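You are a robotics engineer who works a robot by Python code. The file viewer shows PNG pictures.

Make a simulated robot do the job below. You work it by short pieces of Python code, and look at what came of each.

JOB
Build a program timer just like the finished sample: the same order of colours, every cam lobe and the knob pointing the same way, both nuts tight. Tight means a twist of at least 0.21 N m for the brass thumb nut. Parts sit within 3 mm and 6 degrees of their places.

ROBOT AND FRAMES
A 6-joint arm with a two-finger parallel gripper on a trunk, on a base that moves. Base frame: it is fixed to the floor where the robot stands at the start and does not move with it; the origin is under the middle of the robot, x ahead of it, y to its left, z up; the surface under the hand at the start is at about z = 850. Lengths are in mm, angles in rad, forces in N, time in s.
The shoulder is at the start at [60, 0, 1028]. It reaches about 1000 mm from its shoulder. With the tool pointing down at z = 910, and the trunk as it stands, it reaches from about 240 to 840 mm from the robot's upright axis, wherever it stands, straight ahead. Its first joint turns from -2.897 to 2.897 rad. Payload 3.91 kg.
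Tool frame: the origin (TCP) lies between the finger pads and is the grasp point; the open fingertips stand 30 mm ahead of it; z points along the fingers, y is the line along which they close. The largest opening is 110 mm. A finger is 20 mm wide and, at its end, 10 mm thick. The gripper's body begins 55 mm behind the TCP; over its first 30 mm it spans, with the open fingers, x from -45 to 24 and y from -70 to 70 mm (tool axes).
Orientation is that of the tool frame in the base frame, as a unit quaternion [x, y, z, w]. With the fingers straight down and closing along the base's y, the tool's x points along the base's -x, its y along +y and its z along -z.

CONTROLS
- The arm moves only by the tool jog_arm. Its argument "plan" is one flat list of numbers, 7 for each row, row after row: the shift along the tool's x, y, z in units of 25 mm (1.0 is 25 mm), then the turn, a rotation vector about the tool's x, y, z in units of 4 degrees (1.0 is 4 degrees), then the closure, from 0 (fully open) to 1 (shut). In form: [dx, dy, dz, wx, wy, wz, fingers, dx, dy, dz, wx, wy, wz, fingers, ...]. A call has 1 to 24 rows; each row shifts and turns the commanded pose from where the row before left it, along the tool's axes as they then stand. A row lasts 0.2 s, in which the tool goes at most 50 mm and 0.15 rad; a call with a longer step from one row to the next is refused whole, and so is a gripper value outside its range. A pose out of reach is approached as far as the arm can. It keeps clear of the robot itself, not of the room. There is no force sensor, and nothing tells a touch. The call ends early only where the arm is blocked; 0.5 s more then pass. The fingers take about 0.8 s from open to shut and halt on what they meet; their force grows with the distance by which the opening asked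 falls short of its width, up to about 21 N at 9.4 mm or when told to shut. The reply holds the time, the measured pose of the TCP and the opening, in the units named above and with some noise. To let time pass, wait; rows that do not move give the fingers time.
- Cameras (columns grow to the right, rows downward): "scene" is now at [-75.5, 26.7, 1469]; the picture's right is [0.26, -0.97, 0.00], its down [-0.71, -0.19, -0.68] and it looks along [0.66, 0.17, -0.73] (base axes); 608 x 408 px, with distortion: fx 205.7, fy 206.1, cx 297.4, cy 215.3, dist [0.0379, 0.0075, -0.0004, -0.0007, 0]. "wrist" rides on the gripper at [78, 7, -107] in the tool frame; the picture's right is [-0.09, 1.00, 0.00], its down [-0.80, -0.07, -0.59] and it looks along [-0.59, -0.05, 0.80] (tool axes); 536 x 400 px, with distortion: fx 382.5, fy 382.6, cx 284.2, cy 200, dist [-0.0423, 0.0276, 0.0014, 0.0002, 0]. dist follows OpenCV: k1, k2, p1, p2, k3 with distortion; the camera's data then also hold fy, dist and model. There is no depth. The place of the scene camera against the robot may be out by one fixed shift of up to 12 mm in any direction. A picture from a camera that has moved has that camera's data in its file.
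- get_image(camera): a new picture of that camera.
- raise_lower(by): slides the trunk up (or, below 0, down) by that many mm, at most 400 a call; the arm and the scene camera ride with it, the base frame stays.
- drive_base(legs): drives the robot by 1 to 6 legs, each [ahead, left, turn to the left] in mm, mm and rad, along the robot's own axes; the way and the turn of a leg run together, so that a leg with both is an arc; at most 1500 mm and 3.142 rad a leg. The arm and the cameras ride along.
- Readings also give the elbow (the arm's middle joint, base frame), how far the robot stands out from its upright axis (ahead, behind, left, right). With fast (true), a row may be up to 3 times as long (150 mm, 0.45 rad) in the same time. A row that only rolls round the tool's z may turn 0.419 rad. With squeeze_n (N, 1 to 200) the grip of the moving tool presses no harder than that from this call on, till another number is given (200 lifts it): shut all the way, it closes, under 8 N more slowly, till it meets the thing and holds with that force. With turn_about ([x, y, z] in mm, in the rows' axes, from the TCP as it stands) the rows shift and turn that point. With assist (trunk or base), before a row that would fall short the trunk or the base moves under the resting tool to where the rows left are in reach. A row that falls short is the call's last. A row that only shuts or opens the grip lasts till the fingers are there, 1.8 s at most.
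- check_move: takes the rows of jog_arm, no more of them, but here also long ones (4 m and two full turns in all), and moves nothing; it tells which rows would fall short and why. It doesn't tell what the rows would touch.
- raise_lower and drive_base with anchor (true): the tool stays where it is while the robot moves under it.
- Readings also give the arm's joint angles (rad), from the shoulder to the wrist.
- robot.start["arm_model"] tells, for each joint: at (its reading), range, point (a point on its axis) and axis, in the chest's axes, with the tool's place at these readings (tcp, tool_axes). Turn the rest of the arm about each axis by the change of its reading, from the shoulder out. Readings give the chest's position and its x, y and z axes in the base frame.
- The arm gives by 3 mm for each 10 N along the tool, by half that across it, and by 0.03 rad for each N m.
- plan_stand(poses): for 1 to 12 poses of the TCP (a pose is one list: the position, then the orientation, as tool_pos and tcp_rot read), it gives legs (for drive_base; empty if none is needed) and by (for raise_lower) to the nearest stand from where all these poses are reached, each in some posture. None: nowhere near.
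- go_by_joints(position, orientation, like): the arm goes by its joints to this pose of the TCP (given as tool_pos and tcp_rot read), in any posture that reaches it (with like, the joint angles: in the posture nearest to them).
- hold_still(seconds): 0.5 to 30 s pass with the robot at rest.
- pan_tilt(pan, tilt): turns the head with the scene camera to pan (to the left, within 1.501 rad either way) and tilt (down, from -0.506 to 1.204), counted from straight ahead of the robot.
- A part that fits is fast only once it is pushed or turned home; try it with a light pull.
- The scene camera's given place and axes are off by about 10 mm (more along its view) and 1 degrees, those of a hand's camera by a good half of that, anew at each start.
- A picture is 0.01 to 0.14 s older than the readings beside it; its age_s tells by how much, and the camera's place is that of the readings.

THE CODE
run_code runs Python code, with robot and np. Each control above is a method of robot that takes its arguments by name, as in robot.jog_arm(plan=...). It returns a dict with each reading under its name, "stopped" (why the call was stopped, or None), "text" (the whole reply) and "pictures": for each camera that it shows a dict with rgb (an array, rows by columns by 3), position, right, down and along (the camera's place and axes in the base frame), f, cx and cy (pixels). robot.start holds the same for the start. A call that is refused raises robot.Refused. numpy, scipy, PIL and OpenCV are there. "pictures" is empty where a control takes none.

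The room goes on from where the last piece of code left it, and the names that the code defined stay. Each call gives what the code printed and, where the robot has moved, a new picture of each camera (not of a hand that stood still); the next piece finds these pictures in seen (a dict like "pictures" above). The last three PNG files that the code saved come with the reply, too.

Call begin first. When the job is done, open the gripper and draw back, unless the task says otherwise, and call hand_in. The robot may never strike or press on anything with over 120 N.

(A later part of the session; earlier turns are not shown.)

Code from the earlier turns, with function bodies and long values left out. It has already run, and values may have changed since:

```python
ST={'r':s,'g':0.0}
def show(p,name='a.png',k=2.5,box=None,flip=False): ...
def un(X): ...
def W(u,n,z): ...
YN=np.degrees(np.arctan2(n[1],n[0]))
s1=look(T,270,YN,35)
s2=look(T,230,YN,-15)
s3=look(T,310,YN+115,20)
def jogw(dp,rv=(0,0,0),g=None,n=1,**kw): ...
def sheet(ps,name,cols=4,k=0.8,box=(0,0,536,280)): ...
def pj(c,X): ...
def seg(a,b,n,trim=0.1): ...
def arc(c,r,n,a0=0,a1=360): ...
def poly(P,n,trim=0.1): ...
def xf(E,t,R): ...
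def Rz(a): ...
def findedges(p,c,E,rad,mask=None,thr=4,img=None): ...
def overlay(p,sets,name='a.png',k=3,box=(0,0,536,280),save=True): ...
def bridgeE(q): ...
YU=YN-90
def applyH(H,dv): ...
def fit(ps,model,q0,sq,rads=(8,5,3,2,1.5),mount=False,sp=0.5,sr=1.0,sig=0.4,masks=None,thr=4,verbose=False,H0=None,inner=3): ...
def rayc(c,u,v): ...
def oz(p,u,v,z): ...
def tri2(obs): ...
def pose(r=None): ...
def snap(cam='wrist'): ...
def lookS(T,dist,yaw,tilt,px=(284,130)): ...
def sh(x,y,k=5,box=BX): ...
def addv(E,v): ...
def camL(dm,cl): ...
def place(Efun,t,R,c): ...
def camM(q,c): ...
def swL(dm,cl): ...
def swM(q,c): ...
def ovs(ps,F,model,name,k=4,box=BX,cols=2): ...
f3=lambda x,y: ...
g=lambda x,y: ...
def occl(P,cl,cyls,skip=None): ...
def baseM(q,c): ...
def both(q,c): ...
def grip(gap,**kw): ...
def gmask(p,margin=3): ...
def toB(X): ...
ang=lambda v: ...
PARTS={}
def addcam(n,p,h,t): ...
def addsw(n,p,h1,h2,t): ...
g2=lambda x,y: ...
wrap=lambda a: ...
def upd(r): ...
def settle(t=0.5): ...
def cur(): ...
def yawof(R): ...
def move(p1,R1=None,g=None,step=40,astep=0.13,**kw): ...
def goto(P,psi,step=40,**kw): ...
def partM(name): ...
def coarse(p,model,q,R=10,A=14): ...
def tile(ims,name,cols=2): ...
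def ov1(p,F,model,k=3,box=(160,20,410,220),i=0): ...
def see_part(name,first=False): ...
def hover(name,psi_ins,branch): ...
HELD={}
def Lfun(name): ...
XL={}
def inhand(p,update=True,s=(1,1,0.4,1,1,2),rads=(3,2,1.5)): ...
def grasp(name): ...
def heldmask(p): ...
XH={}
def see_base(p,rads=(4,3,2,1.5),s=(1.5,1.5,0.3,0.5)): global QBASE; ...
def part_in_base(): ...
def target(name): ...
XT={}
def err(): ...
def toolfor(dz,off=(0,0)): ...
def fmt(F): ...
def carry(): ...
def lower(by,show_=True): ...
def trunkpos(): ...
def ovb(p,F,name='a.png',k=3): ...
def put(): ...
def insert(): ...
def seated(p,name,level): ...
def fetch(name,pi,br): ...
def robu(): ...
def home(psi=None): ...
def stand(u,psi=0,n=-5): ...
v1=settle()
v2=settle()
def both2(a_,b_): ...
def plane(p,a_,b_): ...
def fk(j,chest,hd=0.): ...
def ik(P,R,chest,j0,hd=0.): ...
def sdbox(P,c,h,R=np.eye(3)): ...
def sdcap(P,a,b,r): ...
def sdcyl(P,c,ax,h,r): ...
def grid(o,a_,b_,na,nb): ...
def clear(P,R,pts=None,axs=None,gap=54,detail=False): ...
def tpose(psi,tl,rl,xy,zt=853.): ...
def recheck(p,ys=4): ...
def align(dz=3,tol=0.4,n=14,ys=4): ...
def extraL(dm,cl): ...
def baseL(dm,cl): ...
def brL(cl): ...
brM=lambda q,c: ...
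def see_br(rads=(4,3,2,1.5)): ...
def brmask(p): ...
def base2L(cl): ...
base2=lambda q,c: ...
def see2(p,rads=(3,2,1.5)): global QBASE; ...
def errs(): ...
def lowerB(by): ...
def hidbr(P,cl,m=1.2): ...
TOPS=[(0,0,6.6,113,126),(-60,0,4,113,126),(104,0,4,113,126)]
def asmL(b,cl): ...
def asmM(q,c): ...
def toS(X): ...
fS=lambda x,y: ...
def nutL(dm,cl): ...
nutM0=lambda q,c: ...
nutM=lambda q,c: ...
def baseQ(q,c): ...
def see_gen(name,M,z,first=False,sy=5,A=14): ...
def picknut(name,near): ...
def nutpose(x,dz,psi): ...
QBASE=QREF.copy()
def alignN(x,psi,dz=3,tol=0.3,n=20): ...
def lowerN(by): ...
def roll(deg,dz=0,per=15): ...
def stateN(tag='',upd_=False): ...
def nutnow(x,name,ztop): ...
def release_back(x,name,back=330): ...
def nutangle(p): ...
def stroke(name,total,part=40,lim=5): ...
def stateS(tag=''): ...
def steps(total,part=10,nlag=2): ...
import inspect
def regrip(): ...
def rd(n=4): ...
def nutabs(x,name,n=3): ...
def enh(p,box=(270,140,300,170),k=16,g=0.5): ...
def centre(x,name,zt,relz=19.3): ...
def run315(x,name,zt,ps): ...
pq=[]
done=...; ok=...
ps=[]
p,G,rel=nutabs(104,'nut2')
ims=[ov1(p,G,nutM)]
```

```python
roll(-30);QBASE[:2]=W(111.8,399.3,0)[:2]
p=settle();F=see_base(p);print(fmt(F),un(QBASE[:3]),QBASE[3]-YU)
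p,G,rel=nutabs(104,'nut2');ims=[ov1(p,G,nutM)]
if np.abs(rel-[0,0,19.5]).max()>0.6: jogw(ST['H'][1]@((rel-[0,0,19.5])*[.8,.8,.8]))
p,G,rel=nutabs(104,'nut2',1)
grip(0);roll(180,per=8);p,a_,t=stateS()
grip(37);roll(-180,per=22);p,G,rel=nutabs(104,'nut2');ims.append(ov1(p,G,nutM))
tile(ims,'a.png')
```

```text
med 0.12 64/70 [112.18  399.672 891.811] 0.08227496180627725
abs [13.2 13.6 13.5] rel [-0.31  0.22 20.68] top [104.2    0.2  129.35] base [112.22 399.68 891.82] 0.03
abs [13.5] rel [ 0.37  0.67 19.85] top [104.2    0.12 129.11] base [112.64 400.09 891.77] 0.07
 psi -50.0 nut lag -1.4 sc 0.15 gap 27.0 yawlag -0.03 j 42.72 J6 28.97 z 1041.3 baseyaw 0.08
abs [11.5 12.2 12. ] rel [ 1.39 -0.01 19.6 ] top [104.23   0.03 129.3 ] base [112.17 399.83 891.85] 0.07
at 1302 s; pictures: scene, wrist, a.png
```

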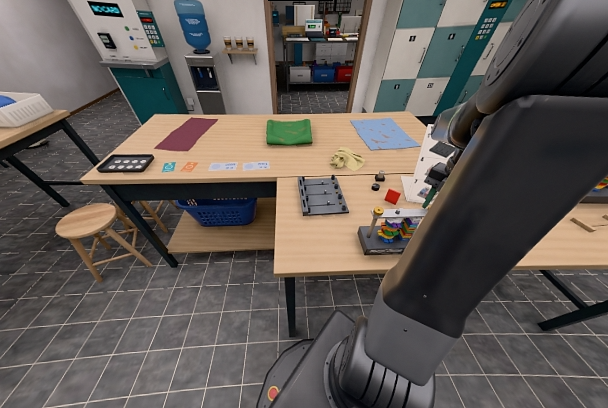

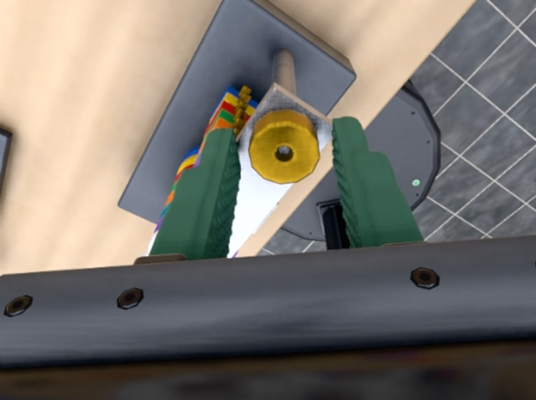

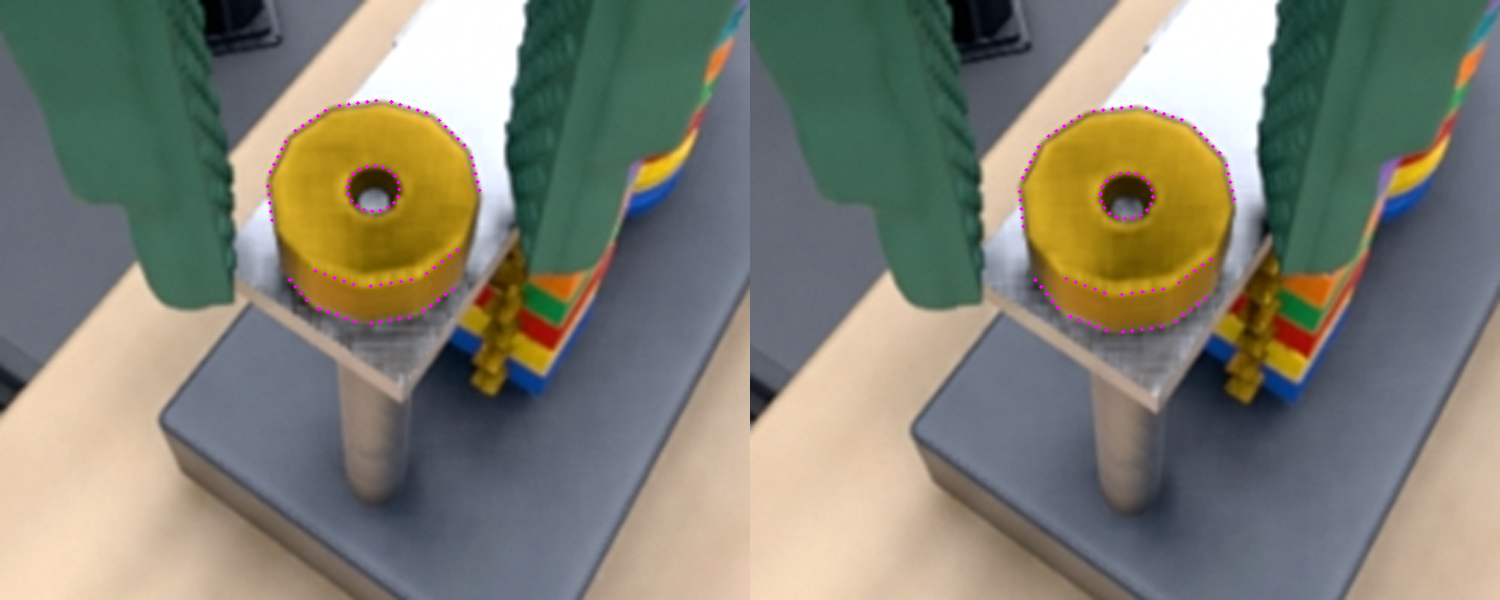

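```python
move(cur()[0]+[0,0,45],step=15)
Pn=QBASE[:3]+Rz(QBASE[3])@[-60,0,129.4+19.8]
goto(Pn+[0,0,45],135,step=25);p=settle();F=see_base(p);print(fmt(F))
Pn=QBASE[:3]+Rz(QBASE[3])@[-60,0,129.4+19.8]
goto(Pn+[0,0,14],135,step=12);p=settle();F=see_base(p);print(fmt(F))
p,G,rel=nutabs(-60,'nut1',1)
jogw(ST['H'][1]@((rel-[0,0,20])),n=3)
p,G,rel=nutabs(-60,'nut1',1)
if np.abs(rel-[0,0,19.5]).max()>0.7: jogw(ST['H'][1]@((rel-[0,0,19.5])*[.8,.8,.8]))
p,G,rel=nutabs(-60,'nut1',3);ims=[ov1(p,G,nutM)]
if np.abs(rel[:2]).max()<1.2:
    grip(0);roll(135,per=8);p,a_,t=stateS()
    grip(37);roll(-135,per=22);p,G,rel=nutabs(-60,'nut1');ims.append(ov1(p,G,nutM))
tile(ims,'a.png')
```

```text
med 0.24 40/46
med 0.20 40/48
abs [10.] rel [ 0.56 -0.06 32.02] top [-59.37  -0.13 129.77] base [112.12 399.45 891.42] -0.03
abs [9.5] rel [-0.04  0.04 20.17] top [-59.61   0.02 129.67] base [112.19 400.02 891.37] 0.1
abs [9.5 9.4 9.4] rel [-0.02  0.06 20.14] top [-59.65   0.08 129.5 ] base [112.31 400.38 891.45] 0.23
 psi 0.0 nut lag 13.0 sc 0.17 gap 27.1 yawlag 0.47 j 43.21 J6 8.08 z 1042.3 baseyaw -0.19
abs [7.9 8.3 7.4] rel [ 0.51  0.5  20.9 ] top [-59.49   0.1  130.18] base [112.1  398.89 891.51] -0.04
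at 1320 s; pictures: scene, wrist, a.png
```

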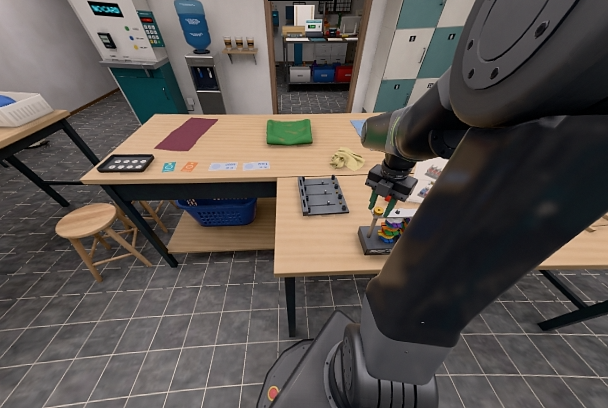

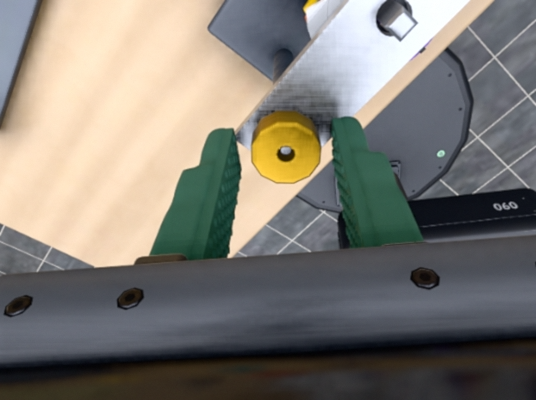

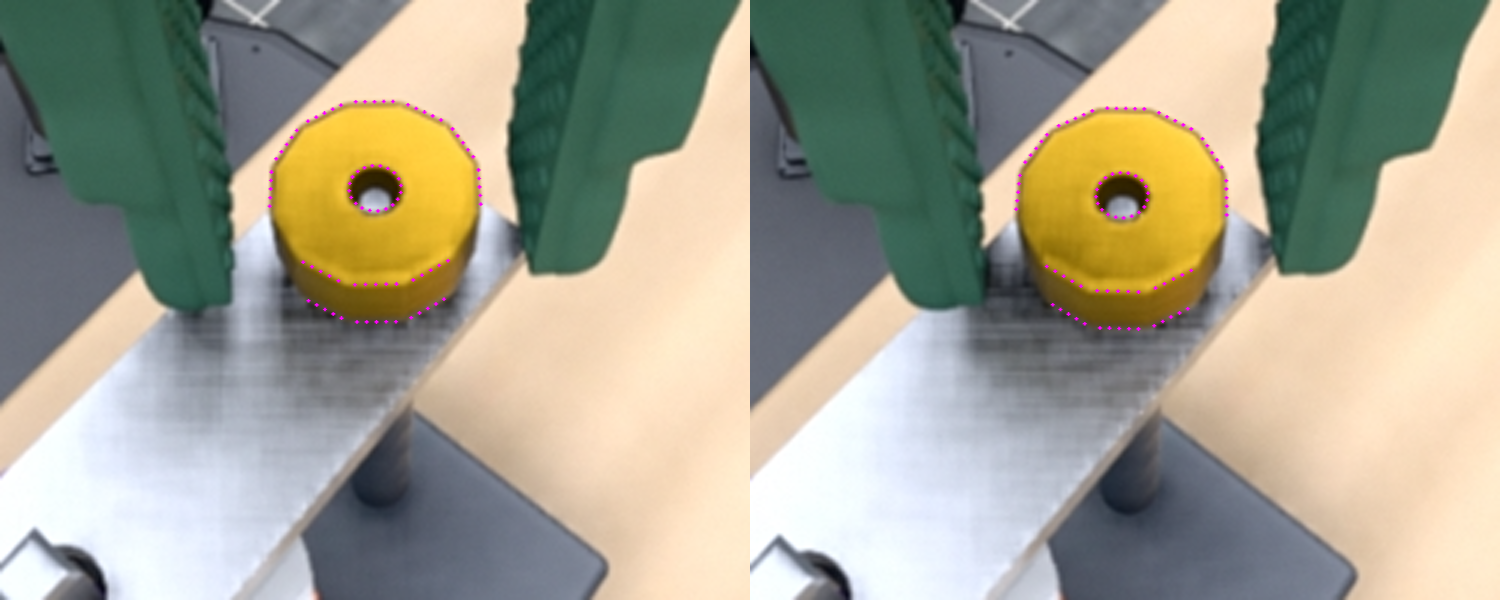

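```python
move(cur()[0]+[0,0,55],step=15)
upd(robot.raise_lower(by=float(trunkpos()-96)))
ST['g']=1-50/110
goto(W(100,560,1100),45)
goto(W(183,708,1040),0);k1=settle()
show(k1,'a.png',k=2.2,flip=True)
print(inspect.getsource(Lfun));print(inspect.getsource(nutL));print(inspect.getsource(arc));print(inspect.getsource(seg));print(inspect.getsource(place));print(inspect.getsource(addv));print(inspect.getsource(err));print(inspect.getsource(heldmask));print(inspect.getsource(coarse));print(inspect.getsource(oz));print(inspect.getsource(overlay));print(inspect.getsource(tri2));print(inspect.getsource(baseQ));print(XL.keys(),XH,XT.keys(),TOPS)
```

```text
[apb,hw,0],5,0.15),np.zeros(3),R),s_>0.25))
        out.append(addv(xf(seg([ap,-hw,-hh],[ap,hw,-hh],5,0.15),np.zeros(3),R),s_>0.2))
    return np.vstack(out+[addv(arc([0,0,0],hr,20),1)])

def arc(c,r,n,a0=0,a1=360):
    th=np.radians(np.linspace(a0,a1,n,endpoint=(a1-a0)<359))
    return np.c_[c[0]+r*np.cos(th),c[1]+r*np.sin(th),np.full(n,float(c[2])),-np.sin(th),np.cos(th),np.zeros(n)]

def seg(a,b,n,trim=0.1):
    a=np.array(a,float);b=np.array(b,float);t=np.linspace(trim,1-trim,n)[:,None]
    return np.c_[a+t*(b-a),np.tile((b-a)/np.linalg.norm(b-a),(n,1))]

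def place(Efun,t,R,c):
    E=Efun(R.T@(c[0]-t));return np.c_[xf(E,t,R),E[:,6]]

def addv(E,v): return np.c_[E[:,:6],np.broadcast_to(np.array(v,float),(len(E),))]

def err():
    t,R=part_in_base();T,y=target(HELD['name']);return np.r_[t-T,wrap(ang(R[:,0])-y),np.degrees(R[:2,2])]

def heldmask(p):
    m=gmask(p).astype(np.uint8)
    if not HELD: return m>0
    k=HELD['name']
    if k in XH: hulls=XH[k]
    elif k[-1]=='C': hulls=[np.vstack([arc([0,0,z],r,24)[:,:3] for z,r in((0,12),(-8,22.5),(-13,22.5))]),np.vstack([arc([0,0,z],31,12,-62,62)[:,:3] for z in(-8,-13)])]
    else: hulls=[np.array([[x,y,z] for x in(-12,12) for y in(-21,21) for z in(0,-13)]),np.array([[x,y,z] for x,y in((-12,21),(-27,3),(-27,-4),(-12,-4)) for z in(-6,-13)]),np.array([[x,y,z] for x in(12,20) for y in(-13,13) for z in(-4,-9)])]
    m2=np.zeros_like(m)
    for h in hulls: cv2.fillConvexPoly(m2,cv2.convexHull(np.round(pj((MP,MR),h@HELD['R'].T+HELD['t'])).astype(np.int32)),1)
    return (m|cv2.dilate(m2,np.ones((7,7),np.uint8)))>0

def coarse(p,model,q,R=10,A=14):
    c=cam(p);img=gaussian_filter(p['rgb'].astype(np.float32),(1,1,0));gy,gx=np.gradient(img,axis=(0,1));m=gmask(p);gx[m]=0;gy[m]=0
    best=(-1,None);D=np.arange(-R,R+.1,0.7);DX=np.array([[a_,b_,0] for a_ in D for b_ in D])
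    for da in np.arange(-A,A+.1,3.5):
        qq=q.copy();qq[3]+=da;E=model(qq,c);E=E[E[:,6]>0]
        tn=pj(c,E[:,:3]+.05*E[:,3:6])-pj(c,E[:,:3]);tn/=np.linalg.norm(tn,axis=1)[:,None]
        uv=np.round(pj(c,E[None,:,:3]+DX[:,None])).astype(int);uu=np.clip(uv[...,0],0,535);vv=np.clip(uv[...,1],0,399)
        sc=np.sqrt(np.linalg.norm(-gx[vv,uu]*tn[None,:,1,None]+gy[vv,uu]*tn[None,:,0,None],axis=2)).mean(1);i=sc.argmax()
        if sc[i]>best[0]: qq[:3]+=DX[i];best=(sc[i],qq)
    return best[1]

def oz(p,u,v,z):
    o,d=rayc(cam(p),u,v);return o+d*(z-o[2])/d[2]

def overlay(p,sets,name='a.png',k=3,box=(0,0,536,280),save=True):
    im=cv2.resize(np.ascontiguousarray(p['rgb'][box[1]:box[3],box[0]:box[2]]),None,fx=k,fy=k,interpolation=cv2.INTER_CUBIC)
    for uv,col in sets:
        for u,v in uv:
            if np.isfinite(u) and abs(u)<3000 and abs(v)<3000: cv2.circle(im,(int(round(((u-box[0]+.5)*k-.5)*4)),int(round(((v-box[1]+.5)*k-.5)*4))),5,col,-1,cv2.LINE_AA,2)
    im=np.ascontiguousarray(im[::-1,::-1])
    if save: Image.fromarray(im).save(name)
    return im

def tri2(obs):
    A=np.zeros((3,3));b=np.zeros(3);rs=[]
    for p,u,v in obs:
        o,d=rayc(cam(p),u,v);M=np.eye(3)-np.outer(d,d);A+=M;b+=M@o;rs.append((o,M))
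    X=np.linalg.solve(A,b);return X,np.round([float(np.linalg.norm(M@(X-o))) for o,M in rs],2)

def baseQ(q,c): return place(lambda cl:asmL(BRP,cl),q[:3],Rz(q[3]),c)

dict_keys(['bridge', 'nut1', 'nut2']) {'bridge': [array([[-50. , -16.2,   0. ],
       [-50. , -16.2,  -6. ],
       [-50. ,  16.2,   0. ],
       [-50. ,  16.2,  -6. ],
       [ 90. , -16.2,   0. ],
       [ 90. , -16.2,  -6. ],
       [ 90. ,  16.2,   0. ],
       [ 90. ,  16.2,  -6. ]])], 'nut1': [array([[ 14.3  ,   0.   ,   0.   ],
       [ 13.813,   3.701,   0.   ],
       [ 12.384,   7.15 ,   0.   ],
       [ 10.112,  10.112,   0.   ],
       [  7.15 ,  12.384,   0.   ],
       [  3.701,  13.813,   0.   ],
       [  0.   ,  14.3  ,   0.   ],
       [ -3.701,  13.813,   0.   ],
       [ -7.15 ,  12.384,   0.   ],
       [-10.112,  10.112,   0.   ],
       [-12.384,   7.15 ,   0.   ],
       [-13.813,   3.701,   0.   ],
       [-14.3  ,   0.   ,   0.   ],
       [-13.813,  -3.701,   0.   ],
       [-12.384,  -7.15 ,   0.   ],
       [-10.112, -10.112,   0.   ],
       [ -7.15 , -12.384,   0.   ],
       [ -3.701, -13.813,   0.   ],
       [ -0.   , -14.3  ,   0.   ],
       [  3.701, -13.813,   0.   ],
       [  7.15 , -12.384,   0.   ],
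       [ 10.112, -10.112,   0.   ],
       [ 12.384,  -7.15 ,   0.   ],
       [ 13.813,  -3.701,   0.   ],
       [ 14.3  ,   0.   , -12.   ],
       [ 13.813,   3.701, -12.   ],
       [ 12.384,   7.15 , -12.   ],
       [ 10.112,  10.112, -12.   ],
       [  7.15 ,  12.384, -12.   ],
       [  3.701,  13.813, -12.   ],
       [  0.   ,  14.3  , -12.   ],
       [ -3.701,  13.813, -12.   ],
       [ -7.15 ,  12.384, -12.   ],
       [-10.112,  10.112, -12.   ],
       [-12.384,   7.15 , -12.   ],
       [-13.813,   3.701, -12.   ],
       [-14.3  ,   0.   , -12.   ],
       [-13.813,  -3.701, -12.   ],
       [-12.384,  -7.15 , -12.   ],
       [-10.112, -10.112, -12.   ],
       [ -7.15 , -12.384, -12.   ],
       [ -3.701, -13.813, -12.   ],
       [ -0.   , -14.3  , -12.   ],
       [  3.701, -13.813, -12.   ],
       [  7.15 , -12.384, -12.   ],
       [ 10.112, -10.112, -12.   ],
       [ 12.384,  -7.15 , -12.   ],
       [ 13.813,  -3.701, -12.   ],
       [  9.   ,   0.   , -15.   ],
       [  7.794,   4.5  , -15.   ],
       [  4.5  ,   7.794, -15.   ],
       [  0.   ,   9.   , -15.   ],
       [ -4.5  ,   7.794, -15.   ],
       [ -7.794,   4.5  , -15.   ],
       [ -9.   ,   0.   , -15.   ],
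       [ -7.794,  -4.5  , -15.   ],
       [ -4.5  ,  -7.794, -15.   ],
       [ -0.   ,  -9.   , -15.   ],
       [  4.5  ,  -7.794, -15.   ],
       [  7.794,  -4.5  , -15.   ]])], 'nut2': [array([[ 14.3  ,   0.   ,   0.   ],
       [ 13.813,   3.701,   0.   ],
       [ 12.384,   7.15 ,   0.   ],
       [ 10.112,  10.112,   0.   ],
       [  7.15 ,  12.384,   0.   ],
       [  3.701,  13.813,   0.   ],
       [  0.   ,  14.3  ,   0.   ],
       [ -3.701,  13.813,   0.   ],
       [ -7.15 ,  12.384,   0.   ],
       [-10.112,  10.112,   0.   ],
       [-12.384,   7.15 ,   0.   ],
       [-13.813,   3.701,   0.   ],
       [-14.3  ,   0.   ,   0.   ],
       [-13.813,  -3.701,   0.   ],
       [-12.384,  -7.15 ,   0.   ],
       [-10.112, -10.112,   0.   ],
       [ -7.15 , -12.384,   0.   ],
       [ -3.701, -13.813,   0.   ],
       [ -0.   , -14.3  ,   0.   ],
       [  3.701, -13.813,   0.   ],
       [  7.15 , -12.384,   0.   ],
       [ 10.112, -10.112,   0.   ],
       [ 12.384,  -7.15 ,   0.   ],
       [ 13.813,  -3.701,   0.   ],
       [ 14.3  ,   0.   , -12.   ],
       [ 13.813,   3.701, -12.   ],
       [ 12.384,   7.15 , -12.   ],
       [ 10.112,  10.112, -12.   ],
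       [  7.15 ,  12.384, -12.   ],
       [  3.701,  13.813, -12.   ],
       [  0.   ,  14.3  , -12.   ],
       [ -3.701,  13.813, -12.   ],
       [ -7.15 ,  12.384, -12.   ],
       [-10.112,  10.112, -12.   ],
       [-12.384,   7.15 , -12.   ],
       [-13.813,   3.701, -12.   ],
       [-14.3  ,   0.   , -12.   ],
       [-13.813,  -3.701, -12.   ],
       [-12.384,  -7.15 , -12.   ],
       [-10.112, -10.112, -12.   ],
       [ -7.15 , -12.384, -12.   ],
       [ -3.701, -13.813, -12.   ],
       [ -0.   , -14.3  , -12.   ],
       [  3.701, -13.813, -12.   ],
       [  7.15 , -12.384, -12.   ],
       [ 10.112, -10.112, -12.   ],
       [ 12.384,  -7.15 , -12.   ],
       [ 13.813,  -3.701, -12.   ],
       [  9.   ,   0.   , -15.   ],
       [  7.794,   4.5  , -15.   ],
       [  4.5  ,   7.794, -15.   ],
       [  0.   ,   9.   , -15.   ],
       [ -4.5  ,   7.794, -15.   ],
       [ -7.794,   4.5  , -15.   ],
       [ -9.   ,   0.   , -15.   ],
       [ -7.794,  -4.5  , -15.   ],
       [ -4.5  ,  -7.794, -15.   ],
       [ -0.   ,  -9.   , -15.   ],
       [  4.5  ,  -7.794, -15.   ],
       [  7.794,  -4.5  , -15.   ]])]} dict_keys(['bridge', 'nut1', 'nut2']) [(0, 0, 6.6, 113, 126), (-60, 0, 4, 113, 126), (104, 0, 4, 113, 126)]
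at 1328 s; pictures: scene, wrist, a.png
```

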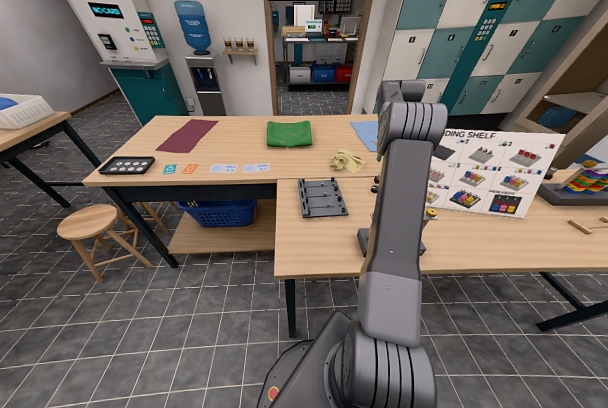

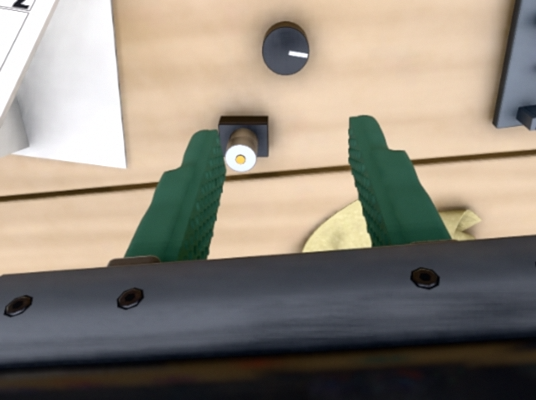

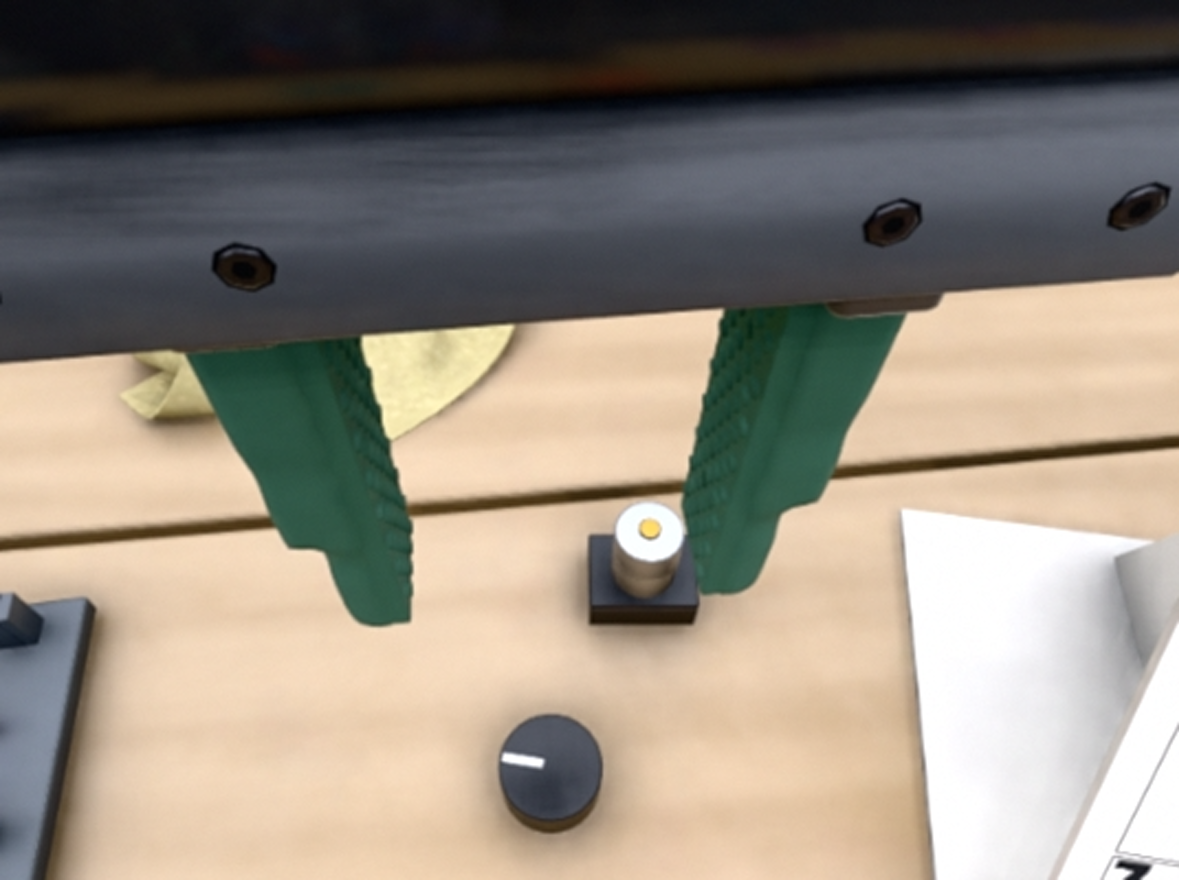

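```python
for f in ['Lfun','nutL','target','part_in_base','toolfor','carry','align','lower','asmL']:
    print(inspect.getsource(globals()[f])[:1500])
goto(W(183,708,960),20,step=25);k2=settle()
goto(W(183,708,925),20,step=20);k3=settle()
sheet([k2,k3],'a.png',cols=2,k=3,box=(160,20,410,220))
sheet([s1,s2,s3,v1,v2],'b.png',cols=3,k=1.1,box=(0,0,536,280))
```

```text
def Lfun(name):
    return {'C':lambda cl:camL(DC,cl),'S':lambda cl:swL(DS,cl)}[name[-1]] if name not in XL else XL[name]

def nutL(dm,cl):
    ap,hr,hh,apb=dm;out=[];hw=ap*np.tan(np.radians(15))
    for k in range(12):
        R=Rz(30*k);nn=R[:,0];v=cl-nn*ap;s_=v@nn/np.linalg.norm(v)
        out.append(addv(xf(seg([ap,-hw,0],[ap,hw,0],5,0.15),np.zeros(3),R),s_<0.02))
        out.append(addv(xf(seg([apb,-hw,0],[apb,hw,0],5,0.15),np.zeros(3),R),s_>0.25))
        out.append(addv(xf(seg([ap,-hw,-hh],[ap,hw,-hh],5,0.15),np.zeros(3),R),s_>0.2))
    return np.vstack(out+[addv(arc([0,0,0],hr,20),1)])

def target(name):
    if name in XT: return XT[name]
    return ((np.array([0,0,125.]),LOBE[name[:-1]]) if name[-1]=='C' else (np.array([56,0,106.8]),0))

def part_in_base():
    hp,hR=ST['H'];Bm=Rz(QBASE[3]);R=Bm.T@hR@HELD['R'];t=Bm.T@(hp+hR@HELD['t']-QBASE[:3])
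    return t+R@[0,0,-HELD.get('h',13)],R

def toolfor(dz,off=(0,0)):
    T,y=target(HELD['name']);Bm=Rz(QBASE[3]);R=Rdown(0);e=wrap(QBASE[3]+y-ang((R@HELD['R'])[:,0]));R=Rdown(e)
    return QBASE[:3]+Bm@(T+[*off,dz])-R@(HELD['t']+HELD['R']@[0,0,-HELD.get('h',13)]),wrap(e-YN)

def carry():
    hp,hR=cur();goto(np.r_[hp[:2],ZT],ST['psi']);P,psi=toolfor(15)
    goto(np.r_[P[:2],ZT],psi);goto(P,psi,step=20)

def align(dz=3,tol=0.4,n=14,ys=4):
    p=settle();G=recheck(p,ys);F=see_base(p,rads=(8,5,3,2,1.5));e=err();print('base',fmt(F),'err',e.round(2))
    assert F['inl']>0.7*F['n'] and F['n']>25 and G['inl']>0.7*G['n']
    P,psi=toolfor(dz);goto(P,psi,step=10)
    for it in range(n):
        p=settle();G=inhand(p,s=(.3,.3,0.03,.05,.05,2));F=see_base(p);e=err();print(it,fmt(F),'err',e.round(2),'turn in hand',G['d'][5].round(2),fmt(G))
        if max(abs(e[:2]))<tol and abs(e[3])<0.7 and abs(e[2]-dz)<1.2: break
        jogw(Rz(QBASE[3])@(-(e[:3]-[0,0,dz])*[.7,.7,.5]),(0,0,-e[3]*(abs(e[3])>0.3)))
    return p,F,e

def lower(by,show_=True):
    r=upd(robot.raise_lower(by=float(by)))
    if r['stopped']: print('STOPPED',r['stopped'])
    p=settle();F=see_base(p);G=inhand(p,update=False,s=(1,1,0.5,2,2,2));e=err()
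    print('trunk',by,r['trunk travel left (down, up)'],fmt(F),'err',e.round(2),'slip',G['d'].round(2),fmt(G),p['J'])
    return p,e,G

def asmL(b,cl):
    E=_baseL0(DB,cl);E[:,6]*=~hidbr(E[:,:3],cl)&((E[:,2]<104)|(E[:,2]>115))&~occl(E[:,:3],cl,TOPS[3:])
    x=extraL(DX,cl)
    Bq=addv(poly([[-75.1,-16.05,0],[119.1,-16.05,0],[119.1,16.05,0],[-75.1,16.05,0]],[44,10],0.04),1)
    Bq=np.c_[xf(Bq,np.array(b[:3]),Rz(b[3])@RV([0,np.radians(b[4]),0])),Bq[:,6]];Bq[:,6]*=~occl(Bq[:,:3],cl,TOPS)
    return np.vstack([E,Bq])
at 1331 s; pictures: scene, wrist, a.png, b.png
```

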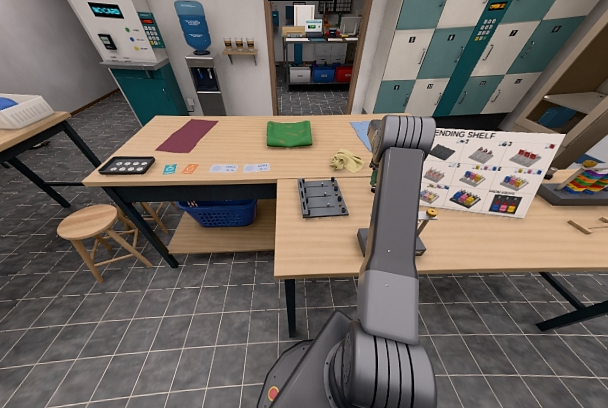

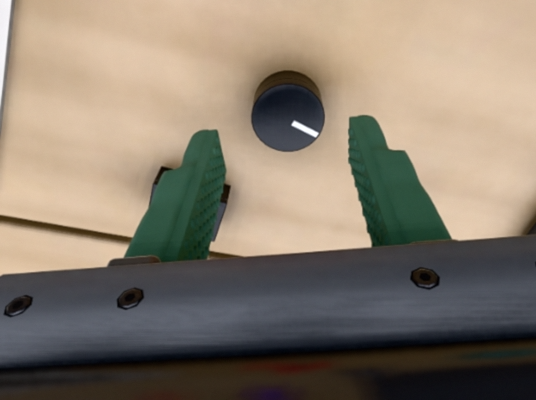

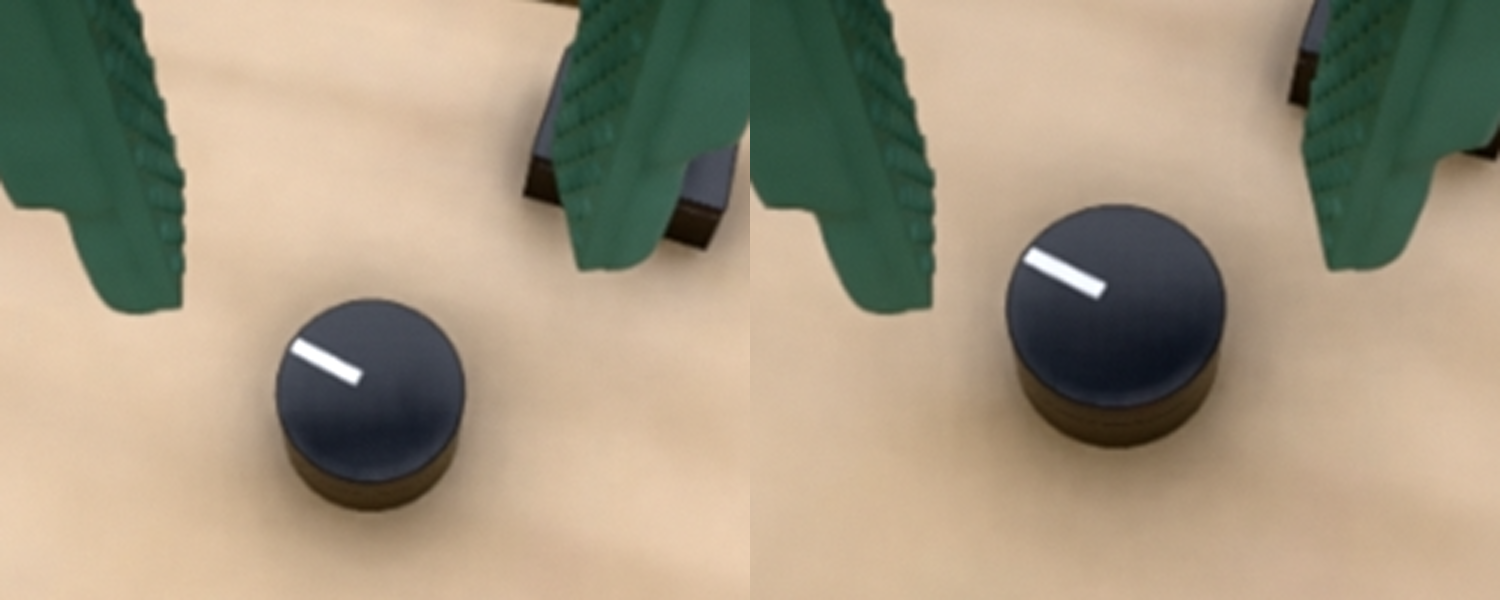

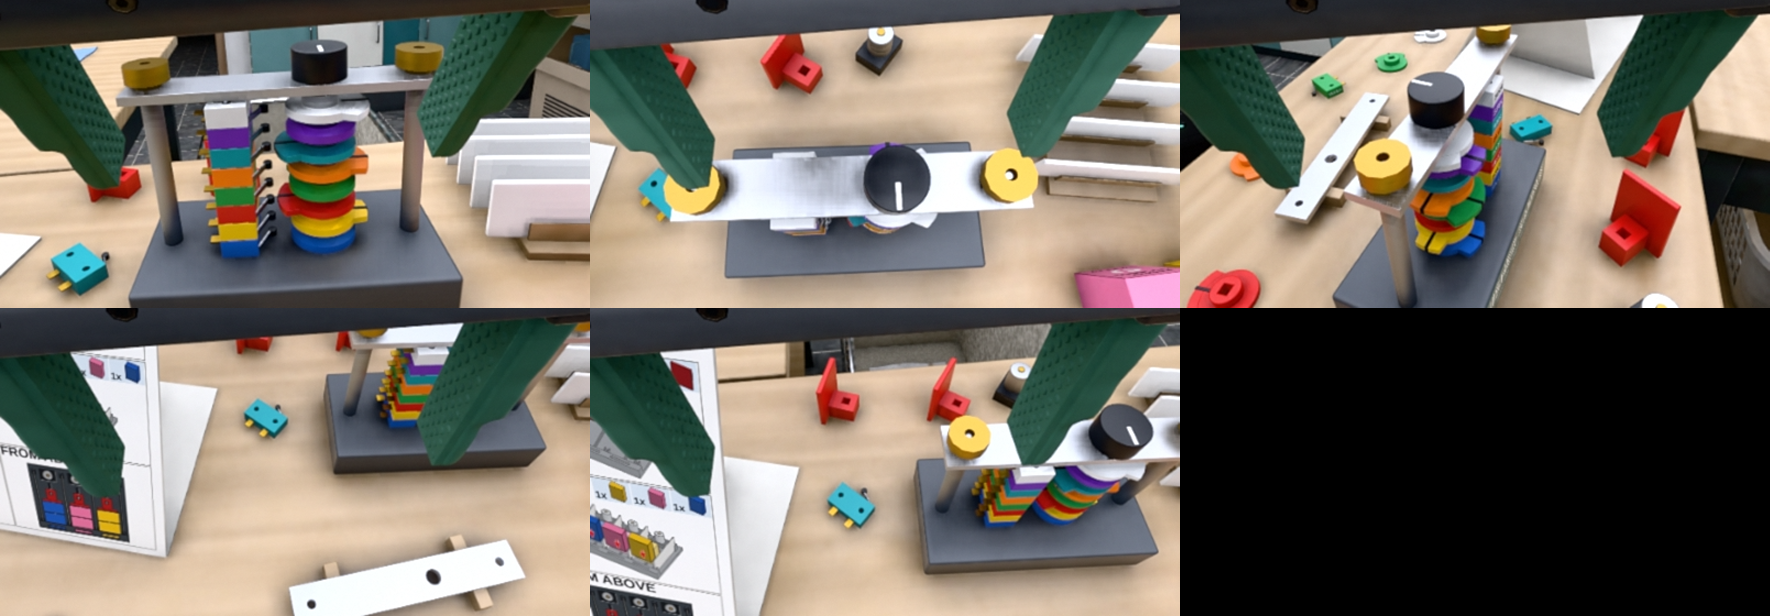

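```python
def knobL(dm,cl):
    r,h,r0,r1,w,dzs,rb=dm
    top=arc([0,0,0],r,48);nn=np.c_[top[:,:2]/r,np.zeros(48)];v=cl-top[:,:3];s_=(v*nn).sum(1)/np.linalg.norm(v,axis=1)
    bot=arc([0,0,-h],r,48);v=cl-bot[:,:3];sb=(v*nn).sum(1)/np.linalg.norm(v,axis=1)
    st=np.vstack([seg([r0,w,dzs],[r1,w,dzs],12,.1),seg([r0,-w,dzs],[r1,-w,dzs],12,.1),seg([r0,-w,dzs],[r0,w,dzs],2,.35)])
    ang_=np.degrees(np.arctan2(top[:,1],top[:,0]))
    return np.vstack([addv(top,(s_<0.02)&(np.abs(ang_)>9)),addv(bot,sb>0.12),addv(st,1)])
def px(p,x,y,k=3,box=(160,20,410,220)): return box[2]-(x+.5)/k-.5+0, box[3]-(y+.5)/k-.5
c0=oz(k3,*px(k3,1116-750,306),870);tip=oz(k3,*px(k3,1028-750,254),870);inn=oz(k3,*px(k3,1103-750,291),870);e_=oz(k3,*px(k3,1225-750,306),870)
print(un(c0),np.linalg.norm(tip-c0),np.linalg.norm(inn-c0),np.linalg.norm(e_-c0),ang(tip-inn)-YU)
Mk=lambda q,c:place(lambda cl:knobL(q[4:],cl),q[:3],Rz(q[3]),c)
q0=np.r_[c0,ang(tip-inn),16,20,3,15.5,1.2,0.2,16]
F=fit([k1,k2,k3],Mk,q0,[2,2,2,5,1,2,1,0,.5,.3,0],rads=(4,3,2,1.5),sp=0.5,sr=1)
print(un(F['q'][:3]),F['q'][3]-YU,F['q'][4:],F['sd'].round(2),fmt(F),F['q'][2]-F['q'][5])
tile([ov1(p_,F,Mk,i=i) for i,p_ in enumerate([k1,k2,k3])],'a.png')
```

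```text
[182.905 706.058 870.   ] 16.27270082361129 3.1688968911614475 16.475728406561814 165.7963169594438
[182.026 707.749 869.286] 170.36296631342947 [16.881 17.481  2.612 15.5    0.04  -0.266 16.   ] [0.41 0.49 1.37 0.65 0.13 0.55 0.15 0.   0.05 0.26 0.  ] med 0.12 176/196 851.8042322666141
at 1331 s; pictures: a.png
```

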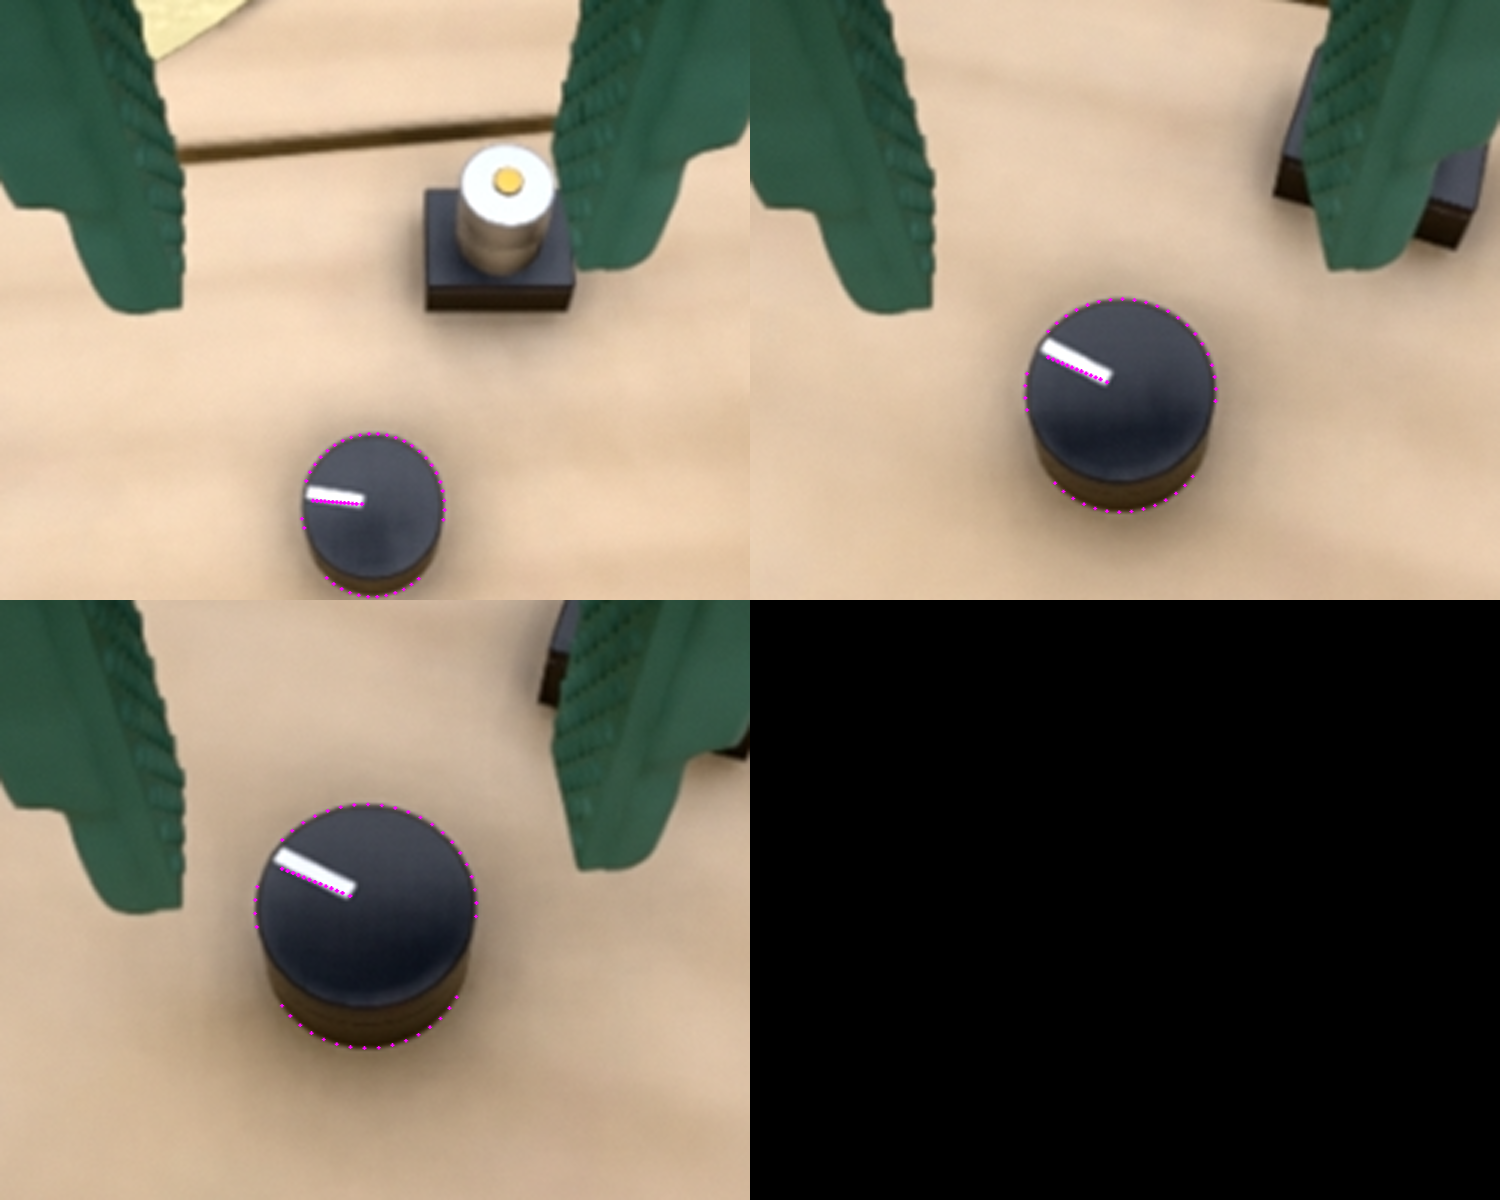

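```python
Mk2=lambda q,c:place(lambda cl:knobL(q[4:],cl),np.r_[q[:2],q[2]+q[5]],Rz(q[3]),c)
q0=np.r_[F['q'][:2],850,YU+168,17,18,2.6,15.5,1.2,1.2,16]
c=oz(k3,*px(k3,1116-750,306),868);q0[:2]=F['q'][:2]+Rz(YN+20)[:2,0]*0.7
F2=fit([k1,k2,k3],Mk2,q0,[2,2,.5,5,1,2,1,0,.2,1,0],rads=(2,1.5,1.2,1.2),sp=0.5,sr=1)
print(un(F2['q'][:3]),F2['q'][3]-YU,F2['q'][4:],F2['sd'].round(2),fmt(F2))
tile([ov1(p_,F2,Mk2,i=i,k=6,box=(225,40,350,160)) for i,p_ in [(1,k2),(2,k3)]],'a.png')
```

```text
[181.926 708.334 849.98 ] 165.45708827079488 [16.948 18.047  2.332 15.5    1.435  1.115 16.   ] [0.32 0.34 0.49 0.61 0.09 0.46 0.15 0.   0.04 0.34 0.  ] med 0.05 197/197
at 1331 s; pictures: a.png
```

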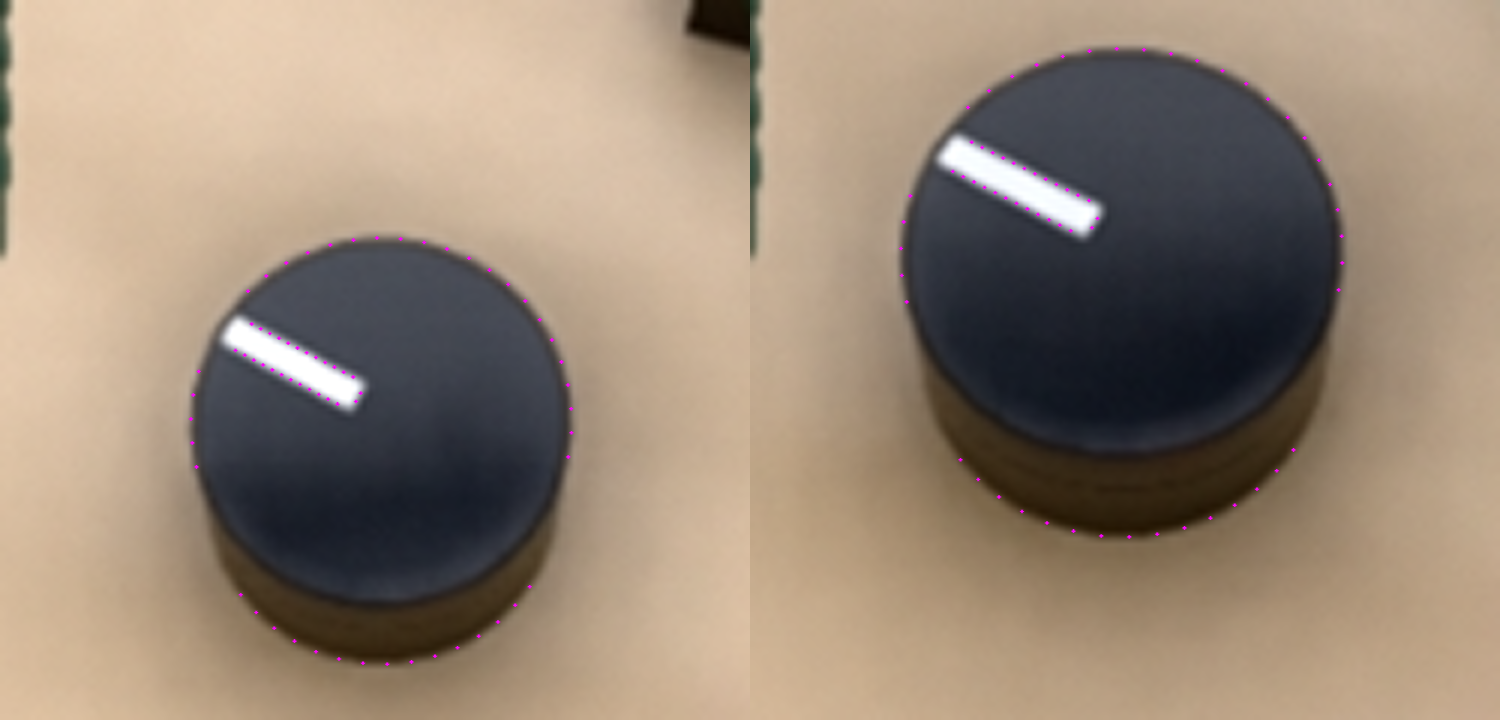

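```python
DK=F2['q'][4:].copy()
XL['knob']=lambda cl:knobL(DK,cl)
XH['knob']=[np.vstack([arc([0,0,z],17.3,24)[:,:3] for z in(1,-19)])]
XT['knob']=(np.array([0,0,125.]),90)
knobM=lambda q,c:place(XL['knob'],q[:3],Rz(q[3]),c)
PARTS['knob']=np.r_[F2['q'][:2],868.0,F2['q'][3]]
def see_knob():
    p=settle();q=PARTS['knob'].copy();q[2]=868
    F=fit([p],knobM,q,[2,2,0.4,2],rads=(2.5,2,1.5,1.2),sp=0.4,sr=0.8);PARTS['knob']=F['q'].copy();ST['H']=F['H'][0]
    rel=F['H'][0][1].T@(F['q'][:3]-F['H'][0][0]);print('knob at',un(F['q'][:3]).round(1),'dir',round(wrap(F['q'][3]-YU),1),'rel',rel.round(2),fmt(F));return p,F,rel
ST['g']=1-46/110
psik=wrap(PARTS['knob'][3]-YU-180);print(psik)
goto(np.r_[PARTS['knob'][:2],925],psik);goto(np.r_[PARTS['knob'][:2],905],psik,step=10);p,F,rel=see_knob()
for it in range(12):
    if it==0: goto(PARTS['knob'][:3]+[0,0,17],psik,step=8)
    else: jogw(ST['H'][1]@((rel-[0,0,17])*[.7,.7,.5]))
    p,F,rel=see_knob()
    if abs(rel[0])<0.35 and abs(rel[1])<0.6 and abs(rel[2]-17)<0.9: break
ims=[ov1(p,F,knobM)]
H=F['H'][0];HELD.clear();HELD.update(name='knob',t=rel*[1,0,1],R=H[1].T@Rz(PARTS['knob'][3]),h=18)
grip(18);p=settle();G=inhand(p,s=(1,1,0.25,.3,.3,4),rads=(2.5,2,1.5,1.2));print('closed',p['gap'],HELD['t'],G['d'],fmt(G));ims.append(ov1(p,G,G['M']))
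move(cur()[0]+[0,0,50],step=15);p=settle();G=inhand(p,s=(.5,.5,0.3,.5,.5,2),rads=(2,1.5,1.2));print('lifted',p['gap'],HELD['t'],G['d'],fmt(G));ims.append(ov1(p,G,G['M']))
tile(ims,'a.png')
```

```text
-14.542911729205116
knob at [181.4 708.3 867.7] dir 165.4 rel [ 0.45 -0.46 35.92] med 0.07 67/67
knob at [181.8 707.9 868. ] dir 165.6 rel [-0.05  0.38 17.41] med 0.06 67/67
closed 33.2 [ 0.058  0.143 17.273] [ 0.103  0.143 -0.14  -0.002  0.058 -0.014] med 0.07 59/59
lifted 33.2 [ 0.019  0.166 17.349] [-0.039  0.024  0.076 -0.021  0.09  -0.088] med 0.09 59/59
at 1339 s; pictures: scene, wrist, a.png
```

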